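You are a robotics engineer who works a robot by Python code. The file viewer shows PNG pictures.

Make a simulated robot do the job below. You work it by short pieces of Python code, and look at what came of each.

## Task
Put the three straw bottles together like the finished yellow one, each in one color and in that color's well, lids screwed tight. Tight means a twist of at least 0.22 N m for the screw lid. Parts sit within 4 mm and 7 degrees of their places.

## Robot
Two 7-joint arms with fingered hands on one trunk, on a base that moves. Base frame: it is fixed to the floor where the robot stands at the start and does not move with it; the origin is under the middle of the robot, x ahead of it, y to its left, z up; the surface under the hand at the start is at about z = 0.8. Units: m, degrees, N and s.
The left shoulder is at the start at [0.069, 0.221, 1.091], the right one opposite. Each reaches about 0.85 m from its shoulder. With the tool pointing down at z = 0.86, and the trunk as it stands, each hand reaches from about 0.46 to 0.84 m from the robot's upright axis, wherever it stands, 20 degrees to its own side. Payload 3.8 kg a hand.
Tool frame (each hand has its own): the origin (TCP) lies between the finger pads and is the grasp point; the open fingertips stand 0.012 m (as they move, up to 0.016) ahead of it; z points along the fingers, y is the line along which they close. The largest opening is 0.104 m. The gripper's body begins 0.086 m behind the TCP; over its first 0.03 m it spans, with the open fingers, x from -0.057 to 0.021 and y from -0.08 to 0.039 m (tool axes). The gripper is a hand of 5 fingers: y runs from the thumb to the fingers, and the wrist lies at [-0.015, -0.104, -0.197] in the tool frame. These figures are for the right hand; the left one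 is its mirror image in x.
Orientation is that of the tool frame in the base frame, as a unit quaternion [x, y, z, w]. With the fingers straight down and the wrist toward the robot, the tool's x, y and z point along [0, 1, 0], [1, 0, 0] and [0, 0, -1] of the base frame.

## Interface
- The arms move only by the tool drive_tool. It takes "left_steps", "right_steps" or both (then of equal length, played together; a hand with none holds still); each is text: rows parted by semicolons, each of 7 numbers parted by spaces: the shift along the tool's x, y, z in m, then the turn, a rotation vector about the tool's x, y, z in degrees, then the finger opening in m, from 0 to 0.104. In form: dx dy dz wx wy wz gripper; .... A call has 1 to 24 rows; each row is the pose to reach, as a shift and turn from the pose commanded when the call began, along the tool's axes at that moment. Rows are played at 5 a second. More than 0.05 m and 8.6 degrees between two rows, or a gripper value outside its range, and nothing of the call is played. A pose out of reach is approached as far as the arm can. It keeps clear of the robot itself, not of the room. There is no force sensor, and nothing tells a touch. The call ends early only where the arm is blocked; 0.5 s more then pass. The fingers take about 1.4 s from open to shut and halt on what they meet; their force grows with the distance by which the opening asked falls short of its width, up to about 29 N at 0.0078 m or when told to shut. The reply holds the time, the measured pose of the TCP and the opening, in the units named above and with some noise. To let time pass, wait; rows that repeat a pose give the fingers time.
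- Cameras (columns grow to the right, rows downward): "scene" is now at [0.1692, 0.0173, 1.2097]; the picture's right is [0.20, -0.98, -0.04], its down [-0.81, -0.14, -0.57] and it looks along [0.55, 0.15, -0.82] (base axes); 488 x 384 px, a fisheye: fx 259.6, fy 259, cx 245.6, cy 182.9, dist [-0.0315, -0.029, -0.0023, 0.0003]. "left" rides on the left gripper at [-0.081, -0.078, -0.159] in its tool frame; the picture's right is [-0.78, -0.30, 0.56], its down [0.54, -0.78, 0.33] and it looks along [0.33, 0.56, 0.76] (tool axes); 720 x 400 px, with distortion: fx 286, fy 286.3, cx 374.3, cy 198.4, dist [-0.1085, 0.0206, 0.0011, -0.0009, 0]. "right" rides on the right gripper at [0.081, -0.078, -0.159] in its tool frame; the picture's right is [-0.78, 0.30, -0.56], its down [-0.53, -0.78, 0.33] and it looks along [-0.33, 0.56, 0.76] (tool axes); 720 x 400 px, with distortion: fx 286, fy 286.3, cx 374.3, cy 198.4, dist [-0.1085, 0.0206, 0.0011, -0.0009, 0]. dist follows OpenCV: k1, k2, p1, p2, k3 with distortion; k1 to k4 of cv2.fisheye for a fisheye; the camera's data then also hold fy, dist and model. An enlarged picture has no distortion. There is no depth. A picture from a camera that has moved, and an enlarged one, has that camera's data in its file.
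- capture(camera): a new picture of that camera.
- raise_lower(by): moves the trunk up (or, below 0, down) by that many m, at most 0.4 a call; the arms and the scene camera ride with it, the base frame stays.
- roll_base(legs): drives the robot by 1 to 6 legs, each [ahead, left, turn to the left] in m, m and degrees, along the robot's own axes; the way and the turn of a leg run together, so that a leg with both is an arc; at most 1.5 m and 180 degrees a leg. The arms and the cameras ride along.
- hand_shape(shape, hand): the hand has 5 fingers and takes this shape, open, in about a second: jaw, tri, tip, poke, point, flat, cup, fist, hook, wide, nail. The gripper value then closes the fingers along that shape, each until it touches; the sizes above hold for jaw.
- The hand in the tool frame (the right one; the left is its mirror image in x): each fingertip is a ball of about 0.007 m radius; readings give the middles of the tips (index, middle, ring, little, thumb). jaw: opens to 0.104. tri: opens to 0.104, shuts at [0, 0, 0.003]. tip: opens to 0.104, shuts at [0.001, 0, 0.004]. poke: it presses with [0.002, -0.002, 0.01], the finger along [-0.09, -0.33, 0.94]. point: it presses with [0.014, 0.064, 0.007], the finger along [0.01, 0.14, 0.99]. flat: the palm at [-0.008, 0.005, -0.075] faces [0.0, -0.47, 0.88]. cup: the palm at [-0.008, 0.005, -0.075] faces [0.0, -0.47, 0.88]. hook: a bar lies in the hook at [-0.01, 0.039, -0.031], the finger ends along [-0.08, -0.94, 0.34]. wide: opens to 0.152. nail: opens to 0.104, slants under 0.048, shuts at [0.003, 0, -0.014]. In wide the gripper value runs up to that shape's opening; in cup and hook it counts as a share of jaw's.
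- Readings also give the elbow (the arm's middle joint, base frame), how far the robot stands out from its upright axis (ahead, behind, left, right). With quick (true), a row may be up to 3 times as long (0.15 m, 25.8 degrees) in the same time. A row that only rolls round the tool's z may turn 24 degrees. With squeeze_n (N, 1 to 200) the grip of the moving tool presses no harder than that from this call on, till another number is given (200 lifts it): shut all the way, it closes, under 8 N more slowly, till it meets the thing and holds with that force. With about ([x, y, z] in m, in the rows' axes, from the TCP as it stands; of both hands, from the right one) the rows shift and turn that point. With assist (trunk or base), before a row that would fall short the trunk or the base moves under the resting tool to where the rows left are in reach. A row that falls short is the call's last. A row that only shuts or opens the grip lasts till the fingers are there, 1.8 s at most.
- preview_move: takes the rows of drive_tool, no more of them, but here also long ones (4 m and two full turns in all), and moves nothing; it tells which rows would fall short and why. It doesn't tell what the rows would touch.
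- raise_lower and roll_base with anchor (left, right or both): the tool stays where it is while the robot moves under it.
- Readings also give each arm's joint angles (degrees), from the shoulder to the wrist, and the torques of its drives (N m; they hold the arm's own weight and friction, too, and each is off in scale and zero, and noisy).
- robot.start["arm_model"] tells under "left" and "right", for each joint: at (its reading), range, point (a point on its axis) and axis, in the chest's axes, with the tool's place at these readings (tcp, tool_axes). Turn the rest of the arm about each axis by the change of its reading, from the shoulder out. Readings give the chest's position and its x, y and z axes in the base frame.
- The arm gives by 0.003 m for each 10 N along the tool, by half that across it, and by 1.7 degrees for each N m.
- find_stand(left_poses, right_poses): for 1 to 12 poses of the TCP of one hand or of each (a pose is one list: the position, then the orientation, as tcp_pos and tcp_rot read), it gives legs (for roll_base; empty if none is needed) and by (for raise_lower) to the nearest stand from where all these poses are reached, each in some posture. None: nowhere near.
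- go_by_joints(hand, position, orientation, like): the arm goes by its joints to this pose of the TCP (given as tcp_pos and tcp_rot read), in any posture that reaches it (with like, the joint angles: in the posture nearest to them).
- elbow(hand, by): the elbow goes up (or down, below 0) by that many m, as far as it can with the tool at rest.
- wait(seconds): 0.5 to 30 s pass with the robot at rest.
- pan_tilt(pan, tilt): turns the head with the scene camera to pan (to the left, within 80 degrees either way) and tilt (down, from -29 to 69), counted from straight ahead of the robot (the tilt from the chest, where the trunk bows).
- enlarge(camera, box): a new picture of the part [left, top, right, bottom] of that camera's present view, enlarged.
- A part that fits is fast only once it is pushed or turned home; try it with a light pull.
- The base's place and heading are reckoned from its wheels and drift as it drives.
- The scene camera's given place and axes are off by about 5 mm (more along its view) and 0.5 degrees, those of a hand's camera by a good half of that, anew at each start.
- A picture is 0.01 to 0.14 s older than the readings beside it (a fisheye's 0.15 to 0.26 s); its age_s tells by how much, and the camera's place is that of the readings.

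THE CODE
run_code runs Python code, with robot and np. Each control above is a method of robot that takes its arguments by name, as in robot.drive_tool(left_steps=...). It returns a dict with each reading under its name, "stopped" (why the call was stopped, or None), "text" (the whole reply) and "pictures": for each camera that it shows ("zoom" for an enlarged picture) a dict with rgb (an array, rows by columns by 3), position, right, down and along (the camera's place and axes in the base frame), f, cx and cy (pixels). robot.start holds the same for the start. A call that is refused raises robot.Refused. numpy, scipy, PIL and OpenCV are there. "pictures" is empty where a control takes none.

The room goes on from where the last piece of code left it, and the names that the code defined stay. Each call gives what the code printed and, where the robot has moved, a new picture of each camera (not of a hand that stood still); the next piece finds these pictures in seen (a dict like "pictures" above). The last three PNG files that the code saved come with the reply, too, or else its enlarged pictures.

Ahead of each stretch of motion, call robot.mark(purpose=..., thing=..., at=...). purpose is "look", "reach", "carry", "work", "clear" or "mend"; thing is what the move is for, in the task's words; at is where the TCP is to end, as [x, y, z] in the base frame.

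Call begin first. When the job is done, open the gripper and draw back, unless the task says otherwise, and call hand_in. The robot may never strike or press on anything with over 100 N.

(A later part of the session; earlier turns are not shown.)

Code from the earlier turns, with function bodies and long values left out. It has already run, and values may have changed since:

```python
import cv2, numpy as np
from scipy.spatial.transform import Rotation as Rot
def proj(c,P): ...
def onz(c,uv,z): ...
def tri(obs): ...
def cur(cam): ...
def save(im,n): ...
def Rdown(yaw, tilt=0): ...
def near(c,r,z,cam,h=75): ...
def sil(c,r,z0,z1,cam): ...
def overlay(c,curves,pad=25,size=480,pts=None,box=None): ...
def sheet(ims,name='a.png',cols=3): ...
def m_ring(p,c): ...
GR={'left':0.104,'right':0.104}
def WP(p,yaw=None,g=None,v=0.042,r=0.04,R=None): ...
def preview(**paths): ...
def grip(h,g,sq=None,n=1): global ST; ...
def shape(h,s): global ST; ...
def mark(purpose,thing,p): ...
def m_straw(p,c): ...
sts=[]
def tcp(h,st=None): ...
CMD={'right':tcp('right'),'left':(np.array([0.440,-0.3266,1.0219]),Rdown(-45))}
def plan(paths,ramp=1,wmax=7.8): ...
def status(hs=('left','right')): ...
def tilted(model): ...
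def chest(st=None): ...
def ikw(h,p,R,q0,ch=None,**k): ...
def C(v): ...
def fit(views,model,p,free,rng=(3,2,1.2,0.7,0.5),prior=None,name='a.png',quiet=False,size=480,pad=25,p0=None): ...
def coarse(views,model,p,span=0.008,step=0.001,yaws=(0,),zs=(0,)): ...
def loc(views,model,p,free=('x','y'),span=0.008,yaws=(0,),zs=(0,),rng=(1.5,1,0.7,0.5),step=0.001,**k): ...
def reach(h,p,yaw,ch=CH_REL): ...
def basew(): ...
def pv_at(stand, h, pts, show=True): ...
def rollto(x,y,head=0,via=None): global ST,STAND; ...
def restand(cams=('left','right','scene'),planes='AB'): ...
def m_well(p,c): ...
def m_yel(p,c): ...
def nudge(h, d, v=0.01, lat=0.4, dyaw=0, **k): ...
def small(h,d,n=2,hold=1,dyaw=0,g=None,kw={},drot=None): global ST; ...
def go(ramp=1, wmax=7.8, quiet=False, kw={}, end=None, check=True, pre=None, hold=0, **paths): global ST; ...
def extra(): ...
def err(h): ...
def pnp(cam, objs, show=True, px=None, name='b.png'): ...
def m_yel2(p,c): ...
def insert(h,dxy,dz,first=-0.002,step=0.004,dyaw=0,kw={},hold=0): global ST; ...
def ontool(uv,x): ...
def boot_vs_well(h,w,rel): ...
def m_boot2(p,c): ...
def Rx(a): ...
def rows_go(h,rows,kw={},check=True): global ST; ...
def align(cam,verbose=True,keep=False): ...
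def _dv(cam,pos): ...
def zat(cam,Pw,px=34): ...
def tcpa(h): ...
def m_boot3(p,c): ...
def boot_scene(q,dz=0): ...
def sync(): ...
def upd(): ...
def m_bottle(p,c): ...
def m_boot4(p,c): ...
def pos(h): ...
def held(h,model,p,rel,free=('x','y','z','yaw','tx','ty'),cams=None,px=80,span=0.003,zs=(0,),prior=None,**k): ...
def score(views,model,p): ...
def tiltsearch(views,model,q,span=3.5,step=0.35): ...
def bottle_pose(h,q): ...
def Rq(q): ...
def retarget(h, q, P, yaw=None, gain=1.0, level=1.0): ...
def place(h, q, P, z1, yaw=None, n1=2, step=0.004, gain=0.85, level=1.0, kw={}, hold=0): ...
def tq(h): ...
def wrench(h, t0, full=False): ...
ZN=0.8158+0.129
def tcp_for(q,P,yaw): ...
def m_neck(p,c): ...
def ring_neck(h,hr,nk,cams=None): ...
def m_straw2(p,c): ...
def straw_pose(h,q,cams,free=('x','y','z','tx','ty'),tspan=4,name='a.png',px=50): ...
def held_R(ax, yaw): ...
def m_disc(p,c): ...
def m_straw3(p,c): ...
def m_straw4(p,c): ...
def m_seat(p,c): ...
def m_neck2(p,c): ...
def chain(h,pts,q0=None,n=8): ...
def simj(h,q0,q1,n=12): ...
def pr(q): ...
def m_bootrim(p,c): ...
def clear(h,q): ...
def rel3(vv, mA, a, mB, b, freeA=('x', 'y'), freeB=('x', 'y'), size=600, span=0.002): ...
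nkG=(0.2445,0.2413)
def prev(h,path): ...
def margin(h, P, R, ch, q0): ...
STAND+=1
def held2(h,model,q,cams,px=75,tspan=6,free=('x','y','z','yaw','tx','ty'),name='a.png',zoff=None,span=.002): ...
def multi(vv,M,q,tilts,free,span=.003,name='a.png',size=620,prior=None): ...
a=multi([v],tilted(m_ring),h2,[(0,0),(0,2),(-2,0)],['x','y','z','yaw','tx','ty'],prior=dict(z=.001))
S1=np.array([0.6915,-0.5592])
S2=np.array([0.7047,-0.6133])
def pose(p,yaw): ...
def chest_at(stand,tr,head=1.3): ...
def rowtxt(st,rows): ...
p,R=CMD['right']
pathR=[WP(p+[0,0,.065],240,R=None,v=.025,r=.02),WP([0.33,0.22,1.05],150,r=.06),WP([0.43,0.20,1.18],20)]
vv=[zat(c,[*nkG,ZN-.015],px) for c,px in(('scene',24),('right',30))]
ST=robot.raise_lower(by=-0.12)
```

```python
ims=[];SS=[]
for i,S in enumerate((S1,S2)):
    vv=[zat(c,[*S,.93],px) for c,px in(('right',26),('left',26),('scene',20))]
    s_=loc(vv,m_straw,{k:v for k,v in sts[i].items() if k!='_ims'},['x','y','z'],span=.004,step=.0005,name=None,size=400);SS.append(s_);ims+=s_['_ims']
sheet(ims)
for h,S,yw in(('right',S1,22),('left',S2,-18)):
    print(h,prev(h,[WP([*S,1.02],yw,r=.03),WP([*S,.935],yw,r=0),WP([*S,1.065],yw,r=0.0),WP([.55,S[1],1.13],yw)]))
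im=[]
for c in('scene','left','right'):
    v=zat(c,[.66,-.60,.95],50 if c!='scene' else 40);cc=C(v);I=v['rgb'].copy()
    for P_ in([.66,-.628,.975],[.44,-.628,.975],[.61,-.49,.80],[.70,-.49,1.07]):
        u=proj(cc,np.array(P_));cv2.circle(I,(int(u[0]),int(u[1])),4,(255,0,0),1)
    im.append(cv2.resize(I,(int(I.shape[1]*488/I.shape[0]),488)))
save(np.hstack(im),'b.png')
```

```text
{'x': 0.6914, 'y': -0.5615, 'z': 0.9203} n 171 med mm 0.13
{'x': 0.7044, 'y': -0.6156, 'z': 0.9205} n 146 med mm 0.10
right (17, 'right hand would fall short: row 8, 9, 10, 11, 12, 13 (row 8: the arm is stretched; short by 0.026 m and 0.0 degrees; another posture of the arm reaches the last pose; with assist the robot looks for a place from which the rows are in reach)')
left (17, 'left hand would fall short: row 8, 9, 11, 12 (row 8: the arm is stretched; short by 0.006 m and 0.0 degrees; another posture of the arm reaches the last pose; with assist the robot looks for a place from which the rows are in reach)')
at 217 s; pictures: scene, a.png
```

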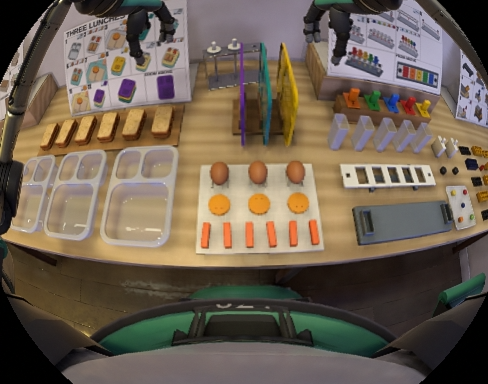

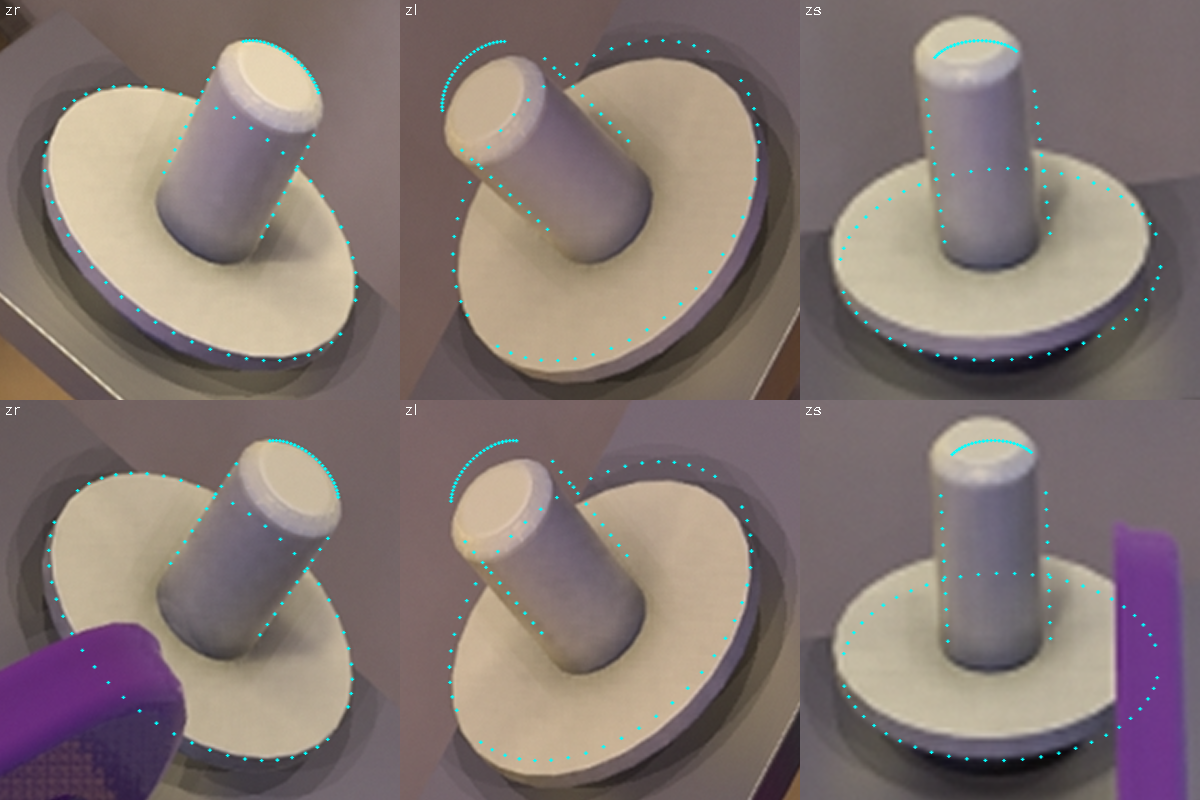

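```python
cl=C(dict(cur('left'),cam='left',stand=STAND,name='l'));cs=C(dict(cur('scene'),cam='scene',stand=STAND,name='s'));cr=C(dict(cur('right'),cam='right',stand=STAND,name='r'))
print('sign bottom',tri([(cl,(426,227)),(cs,(191,101)),(cr,(212,94))]))
print('sign top',tri([(cl,(266,107)),(cs,(189,0))]))
print('purple far top',tri([(cl,(423,90)),(cs,(243,44)),(cr,(324,90))]))
print('purple near top',tri([(cl,(603,165)),(cr,(155,195))]))
for z in(.1,.2,.3):print(z,onz(cs,[(245,285),(270,288),(290,297),(200,290)],z)[:,:2]-[*basew()[0]])
print(onz(cs,[(273,281)],0))
for h,S,yw in(('right',S2,18),('left',S1,-14)):
    print(h,prev(h,[WP([*S,1.02],yw,r=.03),WP([*S,.935],yw,r=0),WP([*S,1.06],yw,r=0.0)]))
for st_,tr in (((-0.036,-0.627),.08),((-0.012,-0.627),.08),((-0.012,-0.60),.08),((-0.012,-0.60),.05)):
    ch=chest_at(st_,tr,-.7);out=[]
    for h,S,yw,q0 in(('left',S2,-18,[70,10,-60,50,60,-70,0]),('right',S1,22,[70,10,-60,50,60,-70,0]),('left',S1,-14,[70,10,-60,50,60,-70,0]),('right',S2,18,[70,10,-60,50,60,-70,0])):
        for z in(.935,1.06):
            q_,ok=ikw(h,[*S,z],Rdown(yw),np.array(q0,float),ch);out.append((int(ok),int(q_[3])))
    print(tr,st_,out)
print(chest(),chest_at((-0.036,-0.627),.08,-.7))
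```

```text
sign bottom (array([ 0.6145, -0.4905,  0.8002]), [0.0041, 0.0018, 0.0027])
sign top (array([ 0.7987, -0.4896,  1.0452]), [0.0001, 0.0001])
purple far top (array([ 0.6469, -0.6331,  0.9628]), [0.0016, 0.0032, 0.0019])
purple near top (array([ 0.4279, -0.6366,  0.9583]), [0.0023, 0.0023])
0.1 [[ 0.2498 -0.0039]
 [ 0.2318 -0.1163]
 [ 0.1834 -0.2055]
 [ 0.2245  0.2008]]
0.2 [[ 0.2389 -0.0039]
 [ 0.2224 -0.1068]
 [ 0.1781 -0.1886]
 [ 0.2157  0.1835]]
0.3 [[ 0.228  -0.004 ]
 [ 0.213  -0.0974]
 [ 0.1728 -0.1716]
 [ 0.207   0.1662]]
[ 0.2402 -0.7691  0.    ]
right (13, 'right hand would fall short: row 8, 9, 10, 11, 12, 13 (row 8: the arm is stretched; short by 0.027 m and 0.0 degrees; no clear posture reaches the last pose from here; it does with the base 0.1 m ahead and 0.0 to the left; it does with the tool turned by [9.0, -28.0, 0.0] degrees about the base axes; with assist the robot looks for a place from which the rows are in reach)')
left (12, 'every row is in reach')
0.08 (-0.036, -0.627) [(1, 26), (1, 20), (0, 18), (0, 22), (1, 48), (1, 45), (0, 10), (0, 5)]
0.08 (-0.012, -0.627) [(1, 46), (1, 43), (1, 29), (1, 23), (1, 59), (1, 57), (1, 36), (1, 32)]
0.08 (-0.012, -0.6) [(1, 40), (1, 38), (1, 38), (1, 35), (1, 57), (1, 55), (1, 42), (1, 39)]
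0.05 (-0.012, -0.6) [(1, 46), (1, 39), (1, 44), (1, 36), (1, 61), (1, 56), (1, 47), (1, 40)]
(array([-0.0351, -0.6268,  1.1819]), array([[ 0.9941,  0.0162,  0.1077],
       [-0.0161,  0.9999, -0.0017],
       [-0.1077,  0.    ,  0.9942]])) (array([-0.0265, -0.6271,  1.1806]), array([[ 0.9932,  0.0122,  0.116 ],
       [-0.0121,  0.9999, -0.0014],
       [-0.116 ,  0.    ,  0.9933]]))
at 217 s; pictures: scene
```

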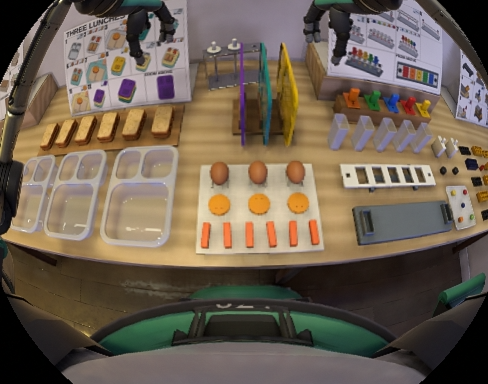

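```python
rollto(-0.010,-0.588)
shape('right','tip');shape('left','tip')
vs=restand();status()
for h,S,yw in(('right',S2,20),('left',S1,-14)):
    print(h,prev(h,[WP([*S,1.02],yw,r=.03),WP([*S,.935],yw,r=0),WP([*S,1.062],yw,r=0.0),WP([.60,S[1],1.11],yw)]))
```

```text
218.8 None [-0.0061, -0.5955, -0.8]
tip 0.0947 [[0.0007, 0.0535, 0.0042], [-0.0089, -0.0037, -0.0446], [-0.0259, -0.0073, -0.0563], [-0.0372, -0.0078, -0.0622], [-0.0007, -0.0588, 0.0017]]
tip 0.0986 [[0.0002, 0.0583, 0.0021], [0.0092, -0.0035, -0.0447], [0.025, -0.0073, -0.0559], [0.037, -0.0083, -0.0615], [-0.0002, -0.0591, 0.0025]]
l25 [0, 32]
r26 [0, 15]
s27 [0, 69]
left t mm [-1.33 -0.43 -2.  ] r deg [-0.235  0.294 -0.127]
right t mm [ 0.19 -0.74  1.38] r deg [ 0.279 -0.014  0.104]
scene t mm [ 2.66 -0.72  5.06] r deg [0.167 0.121 0.243]
stands {1: [0.67, 7.7, -0.08], 2: [-1.15, -5.23, -0.25], 3: [-1.71, -5.06, -0.12], 4: [0.22, -6.7, -0.16], 5: [-3.52, 9.64, -0.18], 6: [-5.1, 8.29, -0.09]} tips [-0.2 -0.4  0.  -0.1  0.1 -0.   0.1 -0.1  0.  -0.1  0.1 -0. ]
l25 32 med mrad 0.20 [-0.11  0.57  0.08] [-0.011  0.007 -0.02 ]
r26 15 med mrad 0.14 [0.34 0.22 0.43] [-0.023  0.029  0.008]
s27 69 med mrad 0.08 [ 0.08  0.05 -0.22] [ 0.004 -0.008  0.004]
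obj outliers [('bootB', 's12', np.float64(0.6)), ('straw0', 's12', np.float64(0.5)), ('straw1', 's12', np.float64(0.5))]
base (array([-0.0122, -0.5874]), np.float64(-0.8864719267939509))
left p [ 0.5133 -0.4357  1.0617] yaw -22.12 tilt [0.02 0.  ] err mm [-0.2 -0.6  0.6] deg [0. 0. 0.] w 0.0986 
   q [60.4, 40.9, -31.9, 111.8, 55.6, -94.6, 23.2] elb [ 0.238 -0.194  1.065] tq [18.08, 2.91, 5.58, 2.55, -0.19, 0.74, -0.09]
right p [ 0.5025 -0.7352  1.0608] yaw 17.87 tilt [-0.13  0.17] err mm [-0.8  0.  -0.1] deg [-0.  0. -0.] w 0.0947 
   q [87.6, 53.8, -66.6, 113.6, 68.5, -78.4, 39.2] elb [ 0.22  -1.035  1.16 ] tq [15.9, 1.44, 5.93, -1.28, -0.41, 0.47, 0.16]
right (15, 'every row is in reach')
left (14, 'every row is in reach')
at 261 s; pictures: scene, right, left, 2689_zoom.png, 2690_zoom.png, 2691_zoom.png
```

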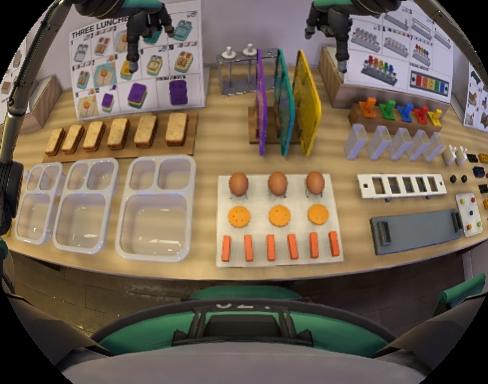

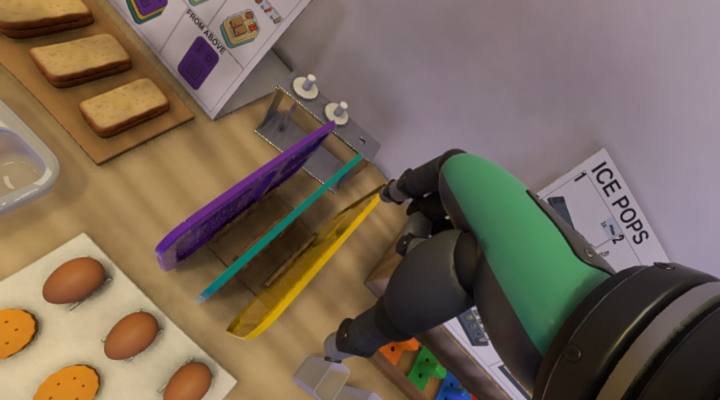

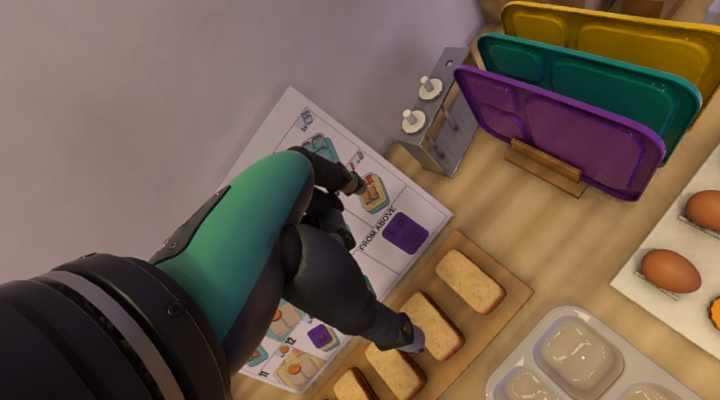

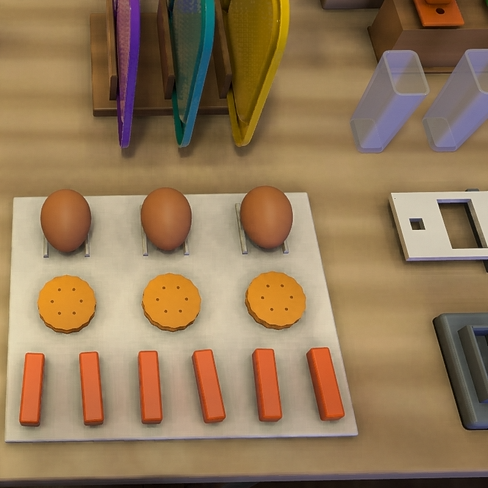

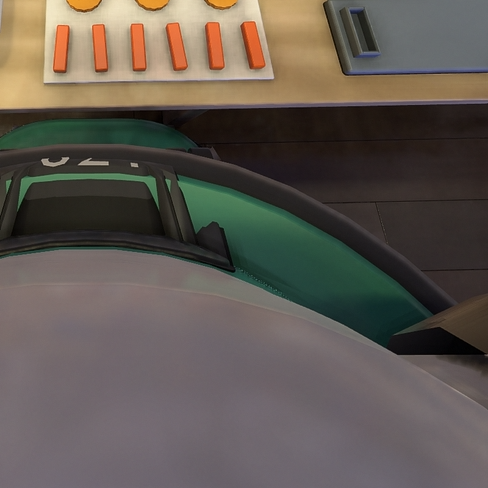

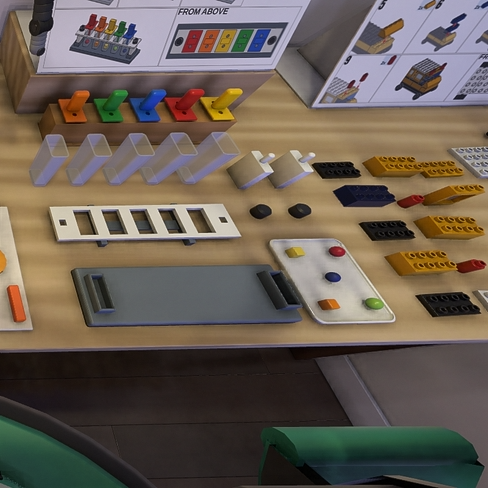

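```python
S1=np.array([0.6915,-0.5602]);S2=np.array([0.7046,-0.6143])
yw=4
print(prev('right',[WP([*S2,1.02],yw,r=.03),WP([*S2,.935],yw,r=0),WP([*S2,1.062],yw,r=0.0),WP([.60,S2[1],1.11],yw)]))
mark('reach','straw for the green bottle',[*S2,.937])
GR['right']=0.095;GR['left']=0.0986
go(right=[WP([0.62,-0.645,1.055],10,g=0.05,r=.05),WP([*S2,1.02],yw,g=0.034,r=.03),WP([*S2,.972],yw,g=0.034,v=.02)],hold=1)
print(ST['right_fingertips'])
v=zat('right',[*S2,.935],60)
s_=loc([v],m_straw,dict(SS[1],z=0.9213),['x','y'],span=.005,step=.0005,name='b.png',size=600,pad=80)
P,R=tcp('right');print(P,(np.array([s_['x'],s_['y'],s_['z']])-P)@R,np.array([s_['x'],s_['y']])-P[:2])
im=[zat(c,[*S2,.96],px)['rgb'] for c,px in(('scene',24),('left',45))]
save(np.hstack([cv2.resize(I,(int(I.shape[1]*600/I.shape[0]),600)) for I in im]),'a.png')
```

```text
(15, 'every row is in reach')
  NOTE ['right turn: [30.0, -40.0]']
t 265.8 10 rows
right p [ 0.7047 -0.6157  0.9703] yaw 3.99 tilt [-0.17  0.31] err mm [ 0.1 -1.4 -1.7] deg [-0.17  0.31 -0.01] w 0.033 
   q [89.3, 4.1, -74.6, 42.2, 53.6, -63.9, 35.7] elb [ 0.321 -0.807  1.15 ] tq [22.41, 0.71, 3.26, 0.95, -0.37, 0.56, 0.2]
[[0.0003, 0.0241, 0.0035], [-0.0083, -0.0024, -0.0461], [-0.0245, -0.0063, -0.055], [-0.0361, -0.0079, -0.0615], [0.0001, -0.0246, 0.0032]]
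{'x': 0.705, 'y': -0.6138} n 90 med mm 0.12
[ 0.7047 -0.6157  0.9703] [0.0021 0.0008 0.049 ] [0.0004 0.002 ]
at 266 s; pictures: scene, right, b.png, a.png
```

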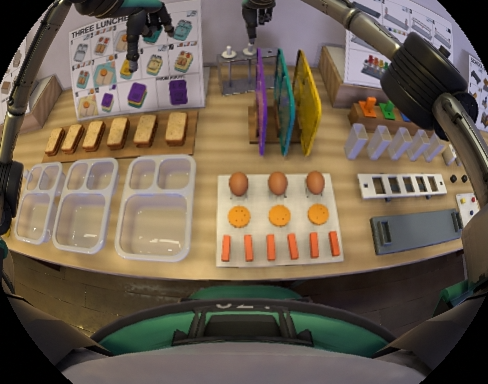

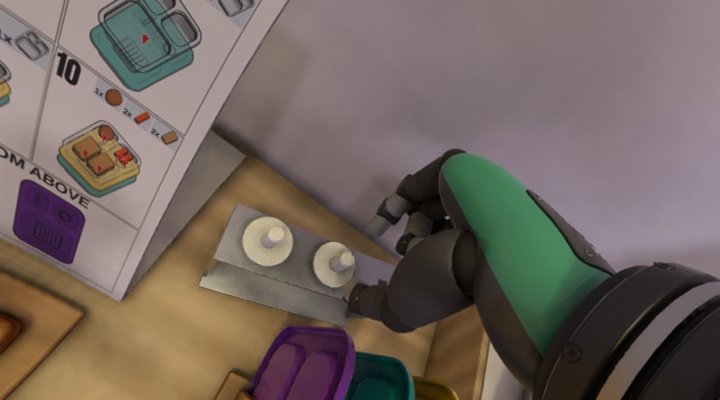

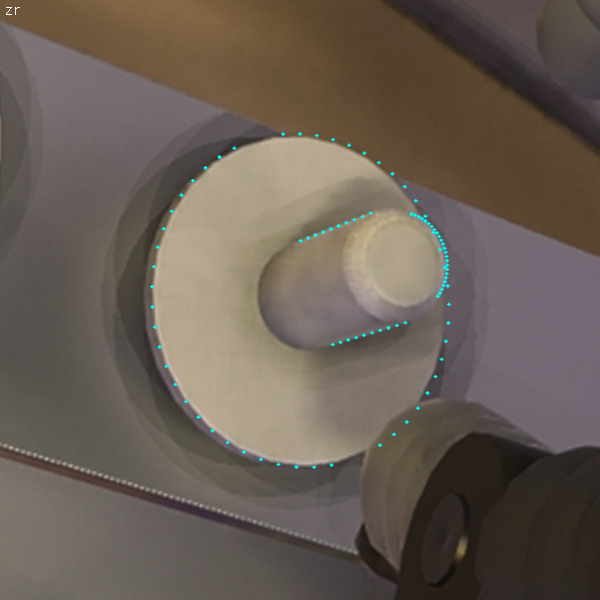

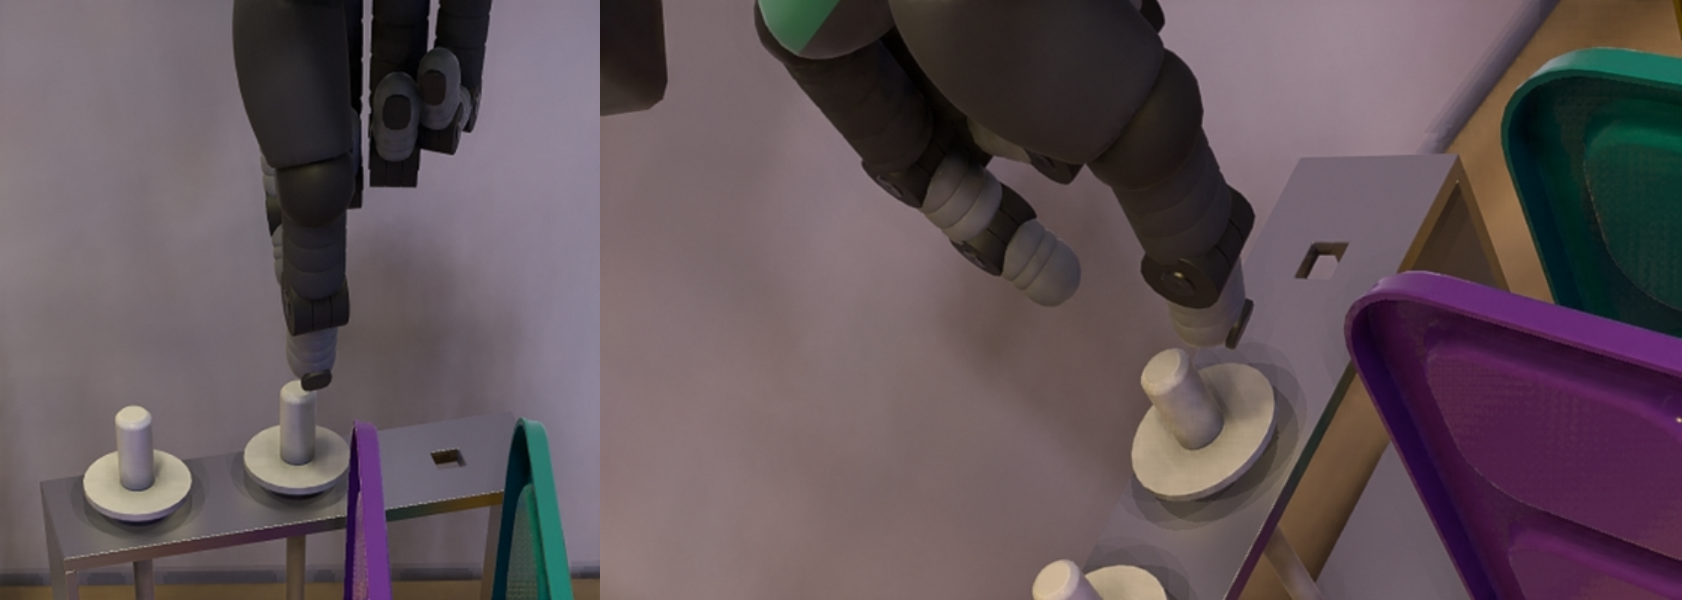

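```python
p,R=CMD['right'];d=np.array([0.0003,0.0014,0])
rows_go('right',[(p+d+[0,0,z],R,0.034) for z in(-.008,-.019,-.029,-.0338,-.0338)])
v=zat('right',[*S2,.93],70)
s_=loc([v],m_straw,dict(s_,nofar=1),['x','y'],span=.003,step=.0005,name='b.png',size=600,pad=80)
P,R=tcp('right');rel=(np.array([s_['x'],s_['y'],s_['z']])-P)@R;print(P,rel,np.array([s_['x'],s_['y']])-P[:2])
im=[zat(c,[*S2,.94],px)['rgb'] for c,px in(('scene',20),('left',35))]
save(np.hstack([cv2.resize(I,(int(I.shape[1]*600/I.shape[0]),600)) for I in im]),'a.png')
if abs(rel[0])<0.0016:grip('right',0,sq=7)
```

```text
NOTE ['right turn: [30.0, -30.0]']
t 266.9 read [ 0.7058 -0.6137  0.9385]
right p [ 0.7052 -0.6132  0.9392] yaw 3.98 tilt [-0.18  0.24] err mm [ 0.3 -0.3  1. ] deg [-0.18  0.24 -0.02] w 0.033 
   q [86.5, 3.1, -75.1, 40.8, 51.9, -60.9, 36.4] elb [ 0.319 -0.801  1.139] tq [22.43, -0.42, 2.91, 0.67, -0.37, 0.56, 0.14]
Traceback (most recent call last):
  File "code46", line 74, in loc
    return fit(views,model,coarse(views,model,p,span,step,yaws,zs),list(free),rng=rng,p0=p,**k)
  File "code46", line 41, in fit
    sol=least_squares(lambda y:res(x0+y*xs),np.zeros(len(free)),max_nfev=25,diff_step=None)
  File "code46", line 41, in <lambda>
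    sol=least_squares(lambda y:res(x0+y*xs),np.zeros(len(free)),max_nfev=25,diff_step=None)
                               ~~~^^^^^^^^^
  File "code46", line 37, in res
    for (P,m),(e,n,w) in zip(_cur(model(q,c)),o): r.append(((proj(c,P)-e)*n).sum(1)*w)
                                                             ~~~~~~~~~^~
ValueError: operands could not be broadcast together with shapes (9,2) (10,2)
at 267 s; pictures: scene, right, 2715_zoom.png
```

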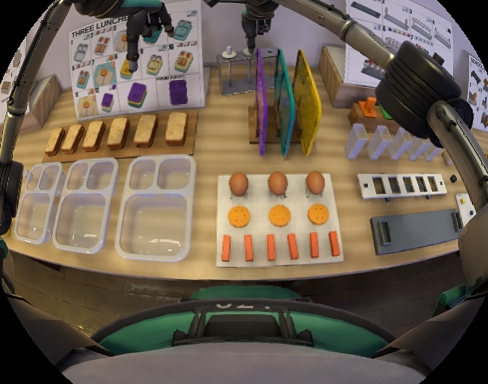

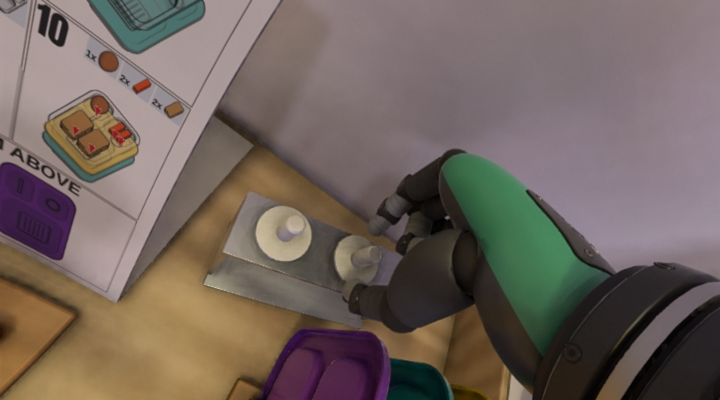

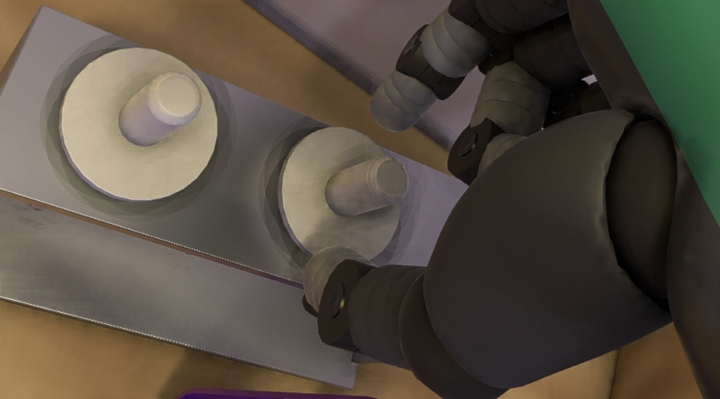

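```python
s_.pop('nofar',None)
s_=loc([v],m_straw,s_,['x','y'],span=.003,step=.0005,name='b.png',size=600,pad=80)
P,R=tcp('right');rel=(np.array([s_['x'],s_['y'],s_['z']])-P)@R;print(P,rel,np.array([s_['x'],s_['y']])-P[:2])
im=[zat(c,[*S2,.94],px)['rgb'] for c,px in(('scene',20),('left',35))]
save(np.hstack([cv2.resize(I,(int(I.shape[1]*600/I.shape[0]),600)) for I in im]),'a.png')
if abs(rel[0])<0.0016:grip('right',0,sq=7)
```

```text
{'x': 0.7048, 'y': -0.6135} n 85 med mm 0.07
[ 0.7052 -0.6132  0.9392] [-0.0001 -0.0003  0.0179] [-0.0004 -0.0002]
grip right 0.0082 None [[0.0012, 0.0109, 0.0041], [-0.0092, -0.0034, -0.0507], [-0.0253, -0.007, -0.0588], [-0.0357, -0.0081, -0.0664], [0.0, -0.0106, 0.0029]]
at 269 s; pictures: scene, right, b.png, a.png
```

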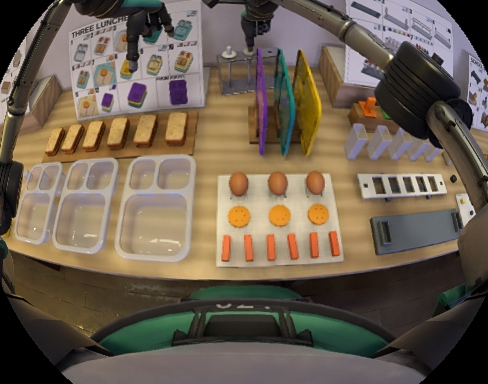

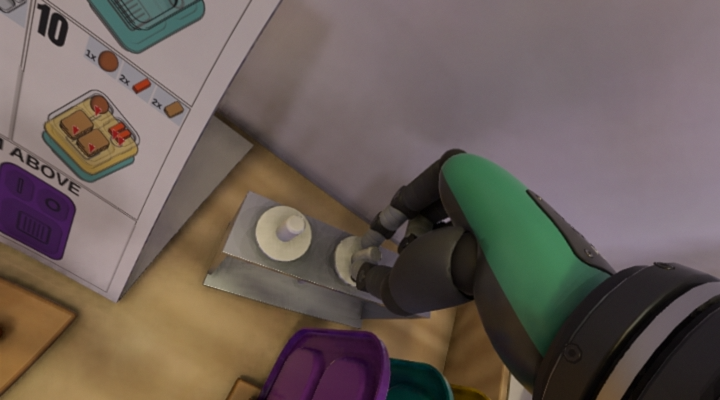

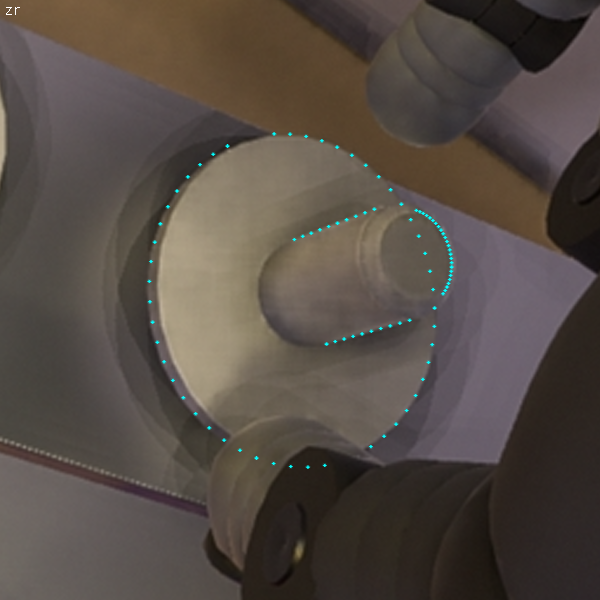

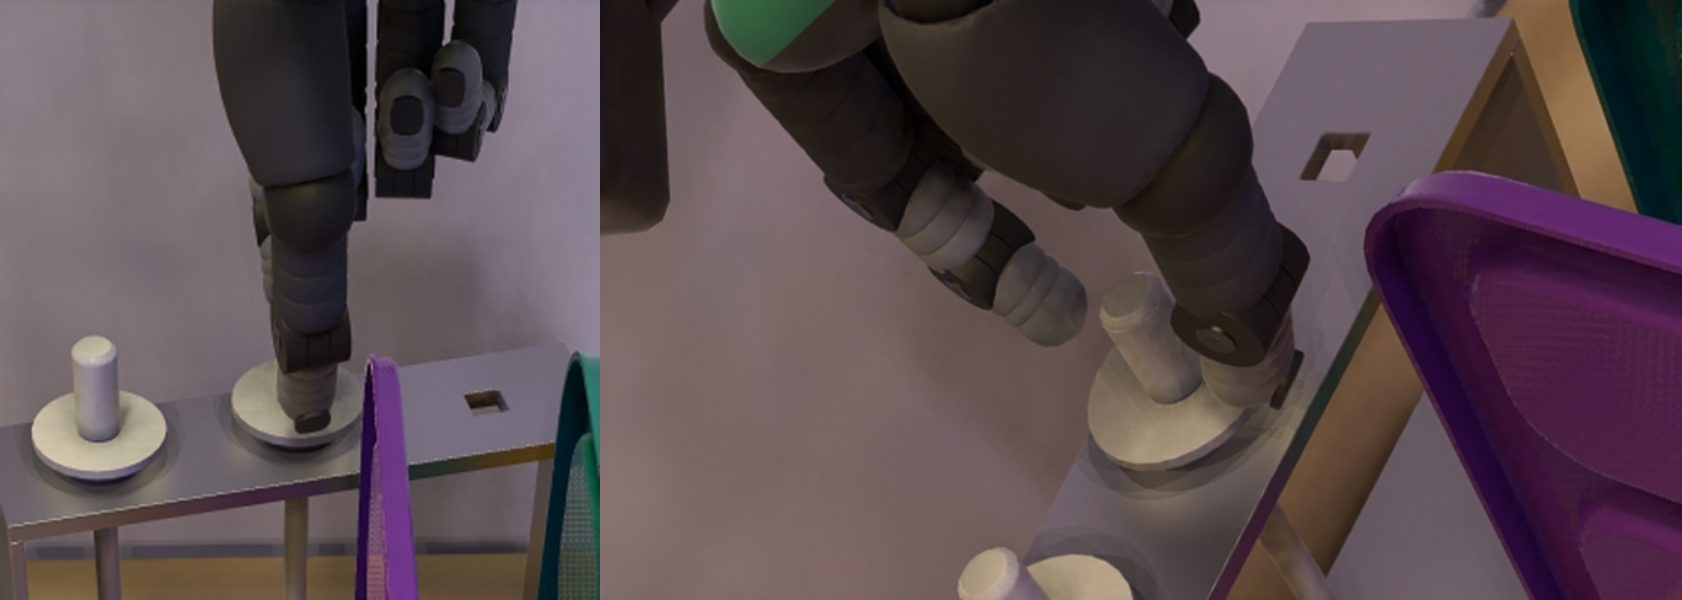

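```python
p,R=CMD['right']
mark('carry','straw for the green bottle',[*S2,1.066])
rows_go('right',[(p+[0,0,z],R,0) for z in(.006,.016,.032,.052,.074,.096,.116,.128)])
print(ST['right_fingertips'])
im=[zat(c,[*S2,.99],px)['rgb'] for c,px in(('scene',34),('left',70),('right',70))]
save(np.hstack([cv2.resize(I,(int(I.shape[1]*450/I.shape[0]),450)) for I in im]),'a.png')
```

```text
NOTE ['right turn: [30.0, -30.0]']
t 270.6 read [ 0.7048 -0.6144  1.0648]
right p [ 0.7034 -0.6134  1.0666] yaw 4.02 tilt [-0.22  0.16] err mm [-1.5 -0.5  0.4] deg [-0.22  0.16  0.02] w 0.0069 
   q [97.9, 2.0, -71.1, 38.8, 57.0, -71.3, 31.7] elb [ 0.321 -0.794  1.198] tq [22.37, 0.02, 2.7, 0.47, -0.22, 0.4, 0.12]
[[0.0012, 0.0109, 0.0041], [-0.0086, -0.0025, -0.0538], [-0.0243, -0.0047, -0.0617], [-0.0363, -0.0066, -0.0667], [-0.0001, -0.0119, 0.003]]
at 271 s; pictures: scene, right
```

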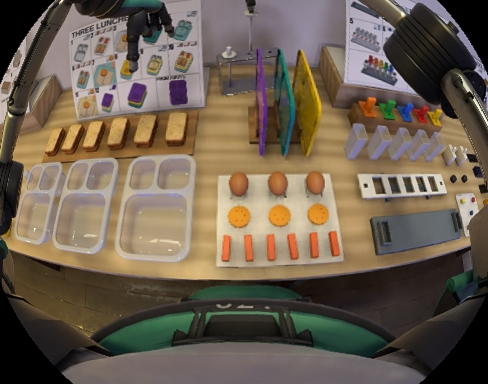

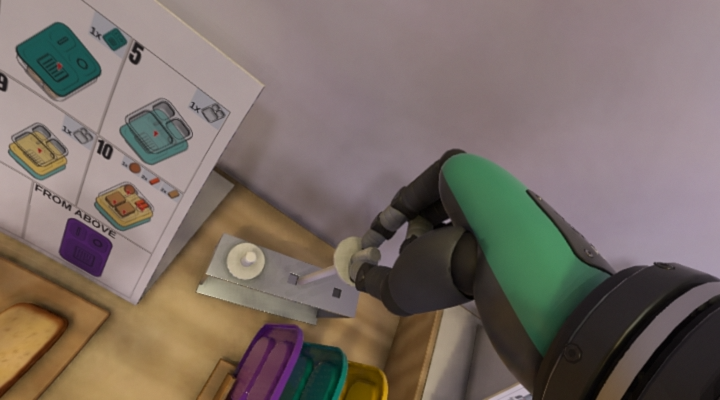

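```python
pathR=[WP([0.685,-0.617,1.112],5,r=.02,v=.03),WP([0.60,-0.70,1.135],12,r=.04),WP([0.51,-0.77,1.135],18)]
pathL=[WP([0.54,-0.445,1.06],-21,g=0.07,v=.015,r=.02),WP([0.655,-0.535,1.04],-16,g=0.034,r=.04),WP([*S1,1.01],-14,g=0.034,r=.02),WP([*S1,.972],-14,g=0.034,v=.02)]
t=preview(right=pathR,left=pathL)
o=plan(dict(right=pathR,left=pathL))
for a_,b_ in zip(o['right'][1],o['left'][1]):
    cR_=a_[0]+a_[1]@[.081,-.078,-.159];cL_=b_[0]+b_[1]@[-.081,-.078,-.159];print(np.round(a_[0],3),np.round(b_[0],3),'cam dist %.3f'%np.linalg.norm(cR_-cL_))
```

```text
right 10 rows
left 10 rows
every row is in reach
left fingertips at the last pose, as now bent (base frame): [[0.756, -0.582, 0.97], [0.697, -0.558, 1.019], [0.698, -0.541, 1.028], [0.7, -0.53, 1.034], [0.642, -0.553, 0.971]]
right fingertips at the last pose, as now bent (base frame): [[0.526, -0.774, 1.131], [0.516, -0.787, 1.189], [0.519, -0.803, 1.197], [0.521, -0.815, 1.202], [0.505, -0.782, 1.132]]
[ 0.7   -0.614  1.077] [ 0.52  -0.437  1.061] cam dist 0.207
[ 0.69  -0.616  1.099] [ 0.534 -0.443  1.06 ] cam dist 0.186
[ 0.672 -0.629  1.115] [ 0.557 -0.458  1.057] cam dist 0.151
[ 0.649 -0.652  1.122] [ 0.587 -0.482  1.052] cam dist 0.113
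[ 0.626 -0.675  1.128] [ 0.617 -0.505  1.047] cam dist 0.097
[ 0.601 -0.697  1.133] [ 0.646 -0.528  1.04 ] cam dist 0.113
[ 0.576 -0.719  1.135] [ 0.674 -0.548  1.024] cam dist 0.156
[ 0.549 -0.739  1.135] [ 0.691 -0.56   1.   ] cam dist 0.206
[ 0.523 -0.76   1.135] [ 0.692 -0.56   0.981] cam dist 0.246
[ 0.51  -0.77   1.135] [ 0.692 -0.56   0.972] cam dist 0.265
at 271 s; pictures: scene
```

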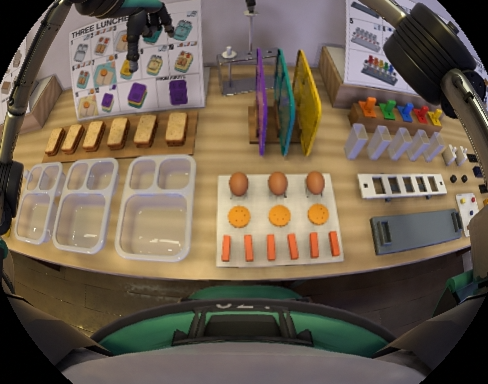

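```python
pathR=[WP([0.682,-0.615,1.122],5,r=.02,v=.03),WP([0.60,-0.71,1.14],12,r=.04),WP([0.52,-0.775,1.14],18,v=.02)]
pathL=[WP([0.54,-0.445,1.06],-21,g=0.07,v=.008,r=.02),WP([0.655,-0.535,1.04],-16,g=0.034,r=.04),WP([*S1,1.01],-14,g=0.034,r=.02),WP([*S1,.972],-14,g=0.034,v=.02)]
o=plan(dict(right=pathR,left=pathL))
print(min(np.linalg.norm(a_[0]+a_[1]@[.081,-.078,-.159]-b_[0]-b_[1]@[-.081,-.078,-.159]) for a_,b_ in zip(o['right'][1],o['left'][1])))
mark('reach','straw for the blue bottle',[*S1,.937])
go(right=pathR,left=pathL,hold=1)
print(ST['left_fingertips'],ST['right_fingertips'])
v=zat('left',[*S1,.935],60)
s_=loc([v],m_straw,dict(SS[0],z=0.9213),['x','y'],span=.005,step=.0005,name='b.png',size=600,pad=80)
P,R=tcp('left');print(P,(np.array([s_['x'],s_['y'],s_['z']])-P)@R,np.array([s_['x'],s_['y']])-P[:2])
im=[zat(c,[*S1,.96],px)['rgb'] for c,px in(('scene',28),('right',45))]
save(np.hstack([cv2.resize(I,(int(I.shape[1]*600/I.shape[0]),600)) for I in im]),'a.png')
```

```text
0.13556699734522146
  NOTE ['left turn: [40.0, -50.0]', 'right turn: [140.0, -110.0]']
t 273.2 12 rows
right p [ 0.5176 -0.7756  1.1405] yaw 17.96 tilt [ 0.09 -0.17] err mm [-2.4 -0.6  0.5] deg [ 0.09 -0.17 -0.04] w 0.007 
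   q [92.5, 53.1, -58.7, 105.0, 75.8, -85.8, 29.6] elb [ 0.224 -1.03   1.18 ] tq [16.89, 0.51, 5.69, -1.86, -0.23, 0.49, 0.13]
left p [ 0.691  -0.5603  0.9728] yaw -13.88 tilt [0.22 0.07] err mm [-0.5 -0.1  0.8] deg [0.22 0.07 0.12] w 0.0333 
   q [76.3, 6.2, -47.5, 53.0, 36.0, -71.4, 19.9] elb [ 0.316 -0.362  1.099] tq [25.16, -1.13, 4.32, 5.37, -0.28, 0.84, -0.09]
[[-0.0004, 0.024, 0.0038], [0.0098, -0.0039, -0.048], [0.0248, -0.007, -0.055], [0.0374, -0.008, -0.0619], [0.0003, -0.0251, 0.0026]] [[0.0012, 0.0109, 0.0041], [-0.0086, -0.0025, -0.0538], [-0.0251, -0.0054, -0.0624], [-0.0363, -0.0066, -0.0667], [0.0004, -0.0115, 0.0029]]
{'x': 0.6911, 'y': -0.5615} n 86 med mm 0.12
[ 0.691  -0.5603  0.9728] [-0.0013  0.0005  0.0515] [ 0.0001 -0.0012]
at 273 s; pictures: scene, right, left, b.png, a.png
```

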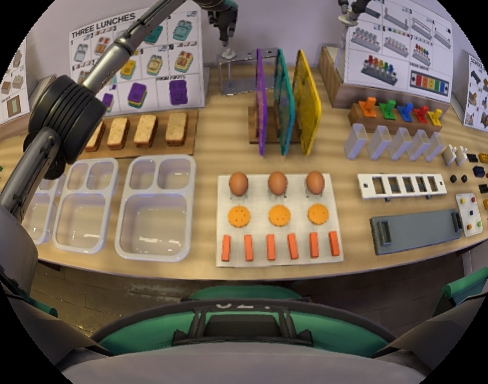

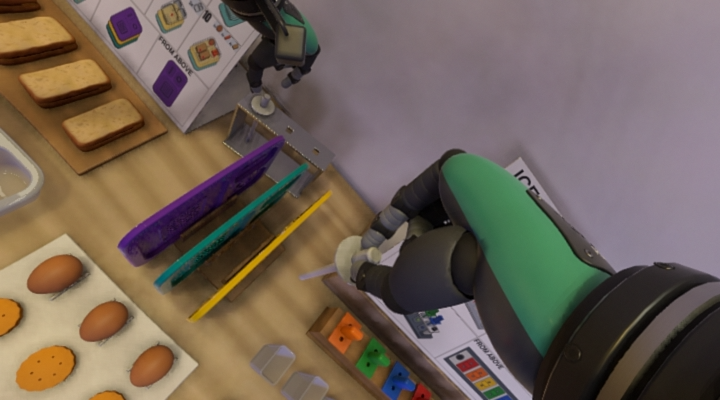

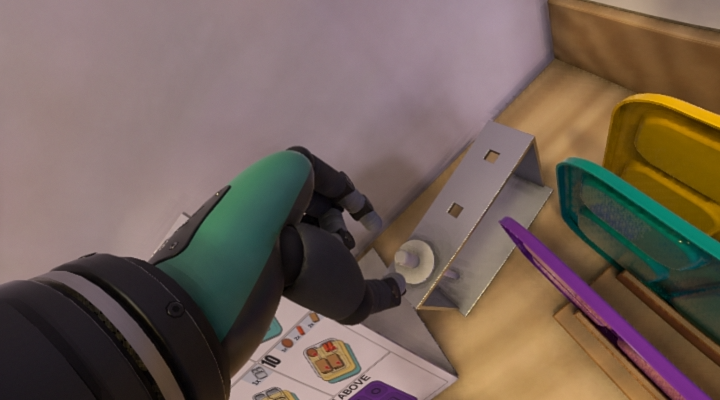

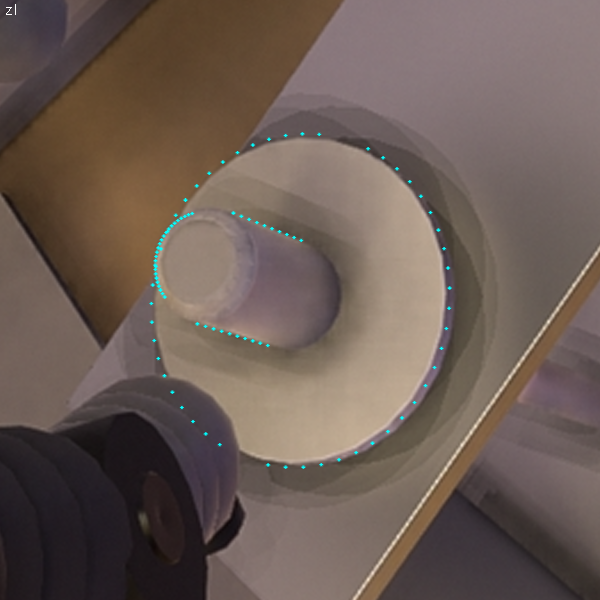

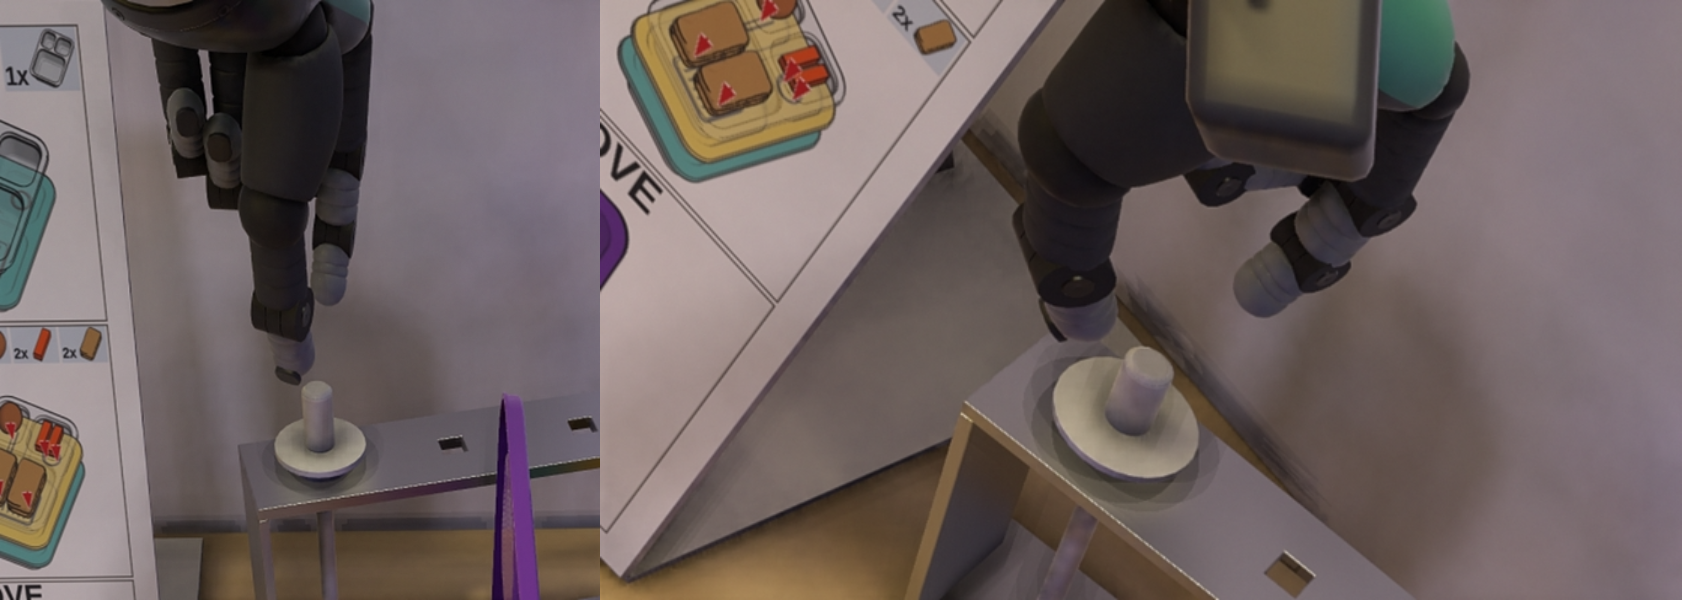

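```python
p,R=CMD['left'];d=np.array([0.0,-0.0010,0])
rows_go('left',[(p+d+[0,0,z],R,0.034) for z in(-.008,-.019,-.029,-.0342,-.0342)])
v=zat('left',[*S1,.93],70)
s_=loc([v],m_straw,s_,['x','y'],span=.003,step=.0005,name='b.png',size=600,pad=80)
P,R=tcp('left');rel=(np.array([s_['x'],s_['y'],s_['z']])-P)@R;print(P,rel,np.array([s_['x'],s_['y']])-P[:2])
if abs(rel[0])<0.0016:grip('left',0,sq=7)
```

```text
NOTE ['left turn: [40.0, -50.0]']
t 274.4 read [ 0.6924 -0.5616  0.9369]
left p [ 0.6912 -0.5611  0.9374] yaw -13.90 tilt [0.15 0.12] err mm [-0.3  0.1 -0.4] deg [0.15 0.12 0.1 ] w 0.0333 
   q [73.3, 6.0, -48.2, 52.2, 34.7, -68.0, 20.2] elb [ 0.312 -0.362  1.081] tq [25.41, -0.85, 4.38, 5.12, -0.23, 0.83, -0.11]
{'x': 0.6907, 'y': -0.5617} n 83 med mm 0.13
[ 0.6912 -0.5611  0.9374] [-0.0007 -0.0003  0.0161] [-0.0005 -0.0006]
grip left 0.0063 None [[-0.0017, 0.0083, 0.0051], [0.009, -0.0042, -0.0513], [0.025, -0.007, -0.0596], [0.036, -0.0084, -0.0649], [0.0, -0.014, 0.0029]]
at 276 s; pictures: scene, left, b.png
```

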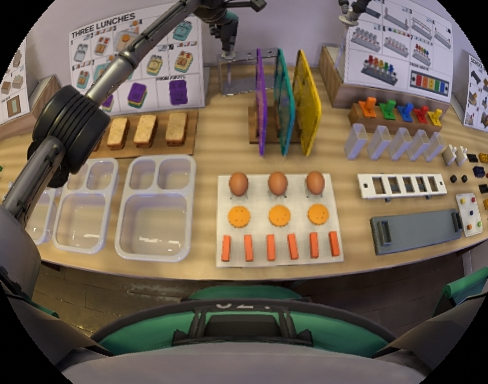

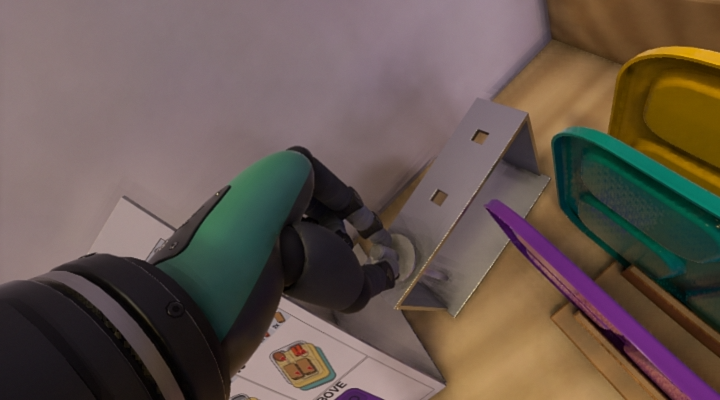

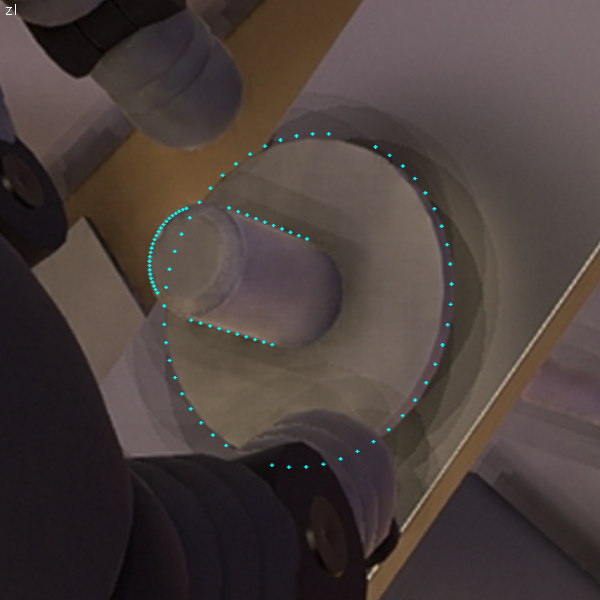

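```python
vv=[zat(c,[*S1,.90],px) for c,px in(('scene',22),('right',30),('left',60))]
def m_straw5(p,c):
    xy=np.array([p['x'],p['y']]);z=p['z']
    return [near(xy,.0184,z,c,85),near(xy,.0184,z-.0025,c,60)]+sil(xy,.0035,z-.075,z-.03,c)
sheet([overlay(C(v),m_straw5(s_,C(v)),size=640,pad=40) for v in vv])
```

```text
at 276 s; pictures: a.png
```

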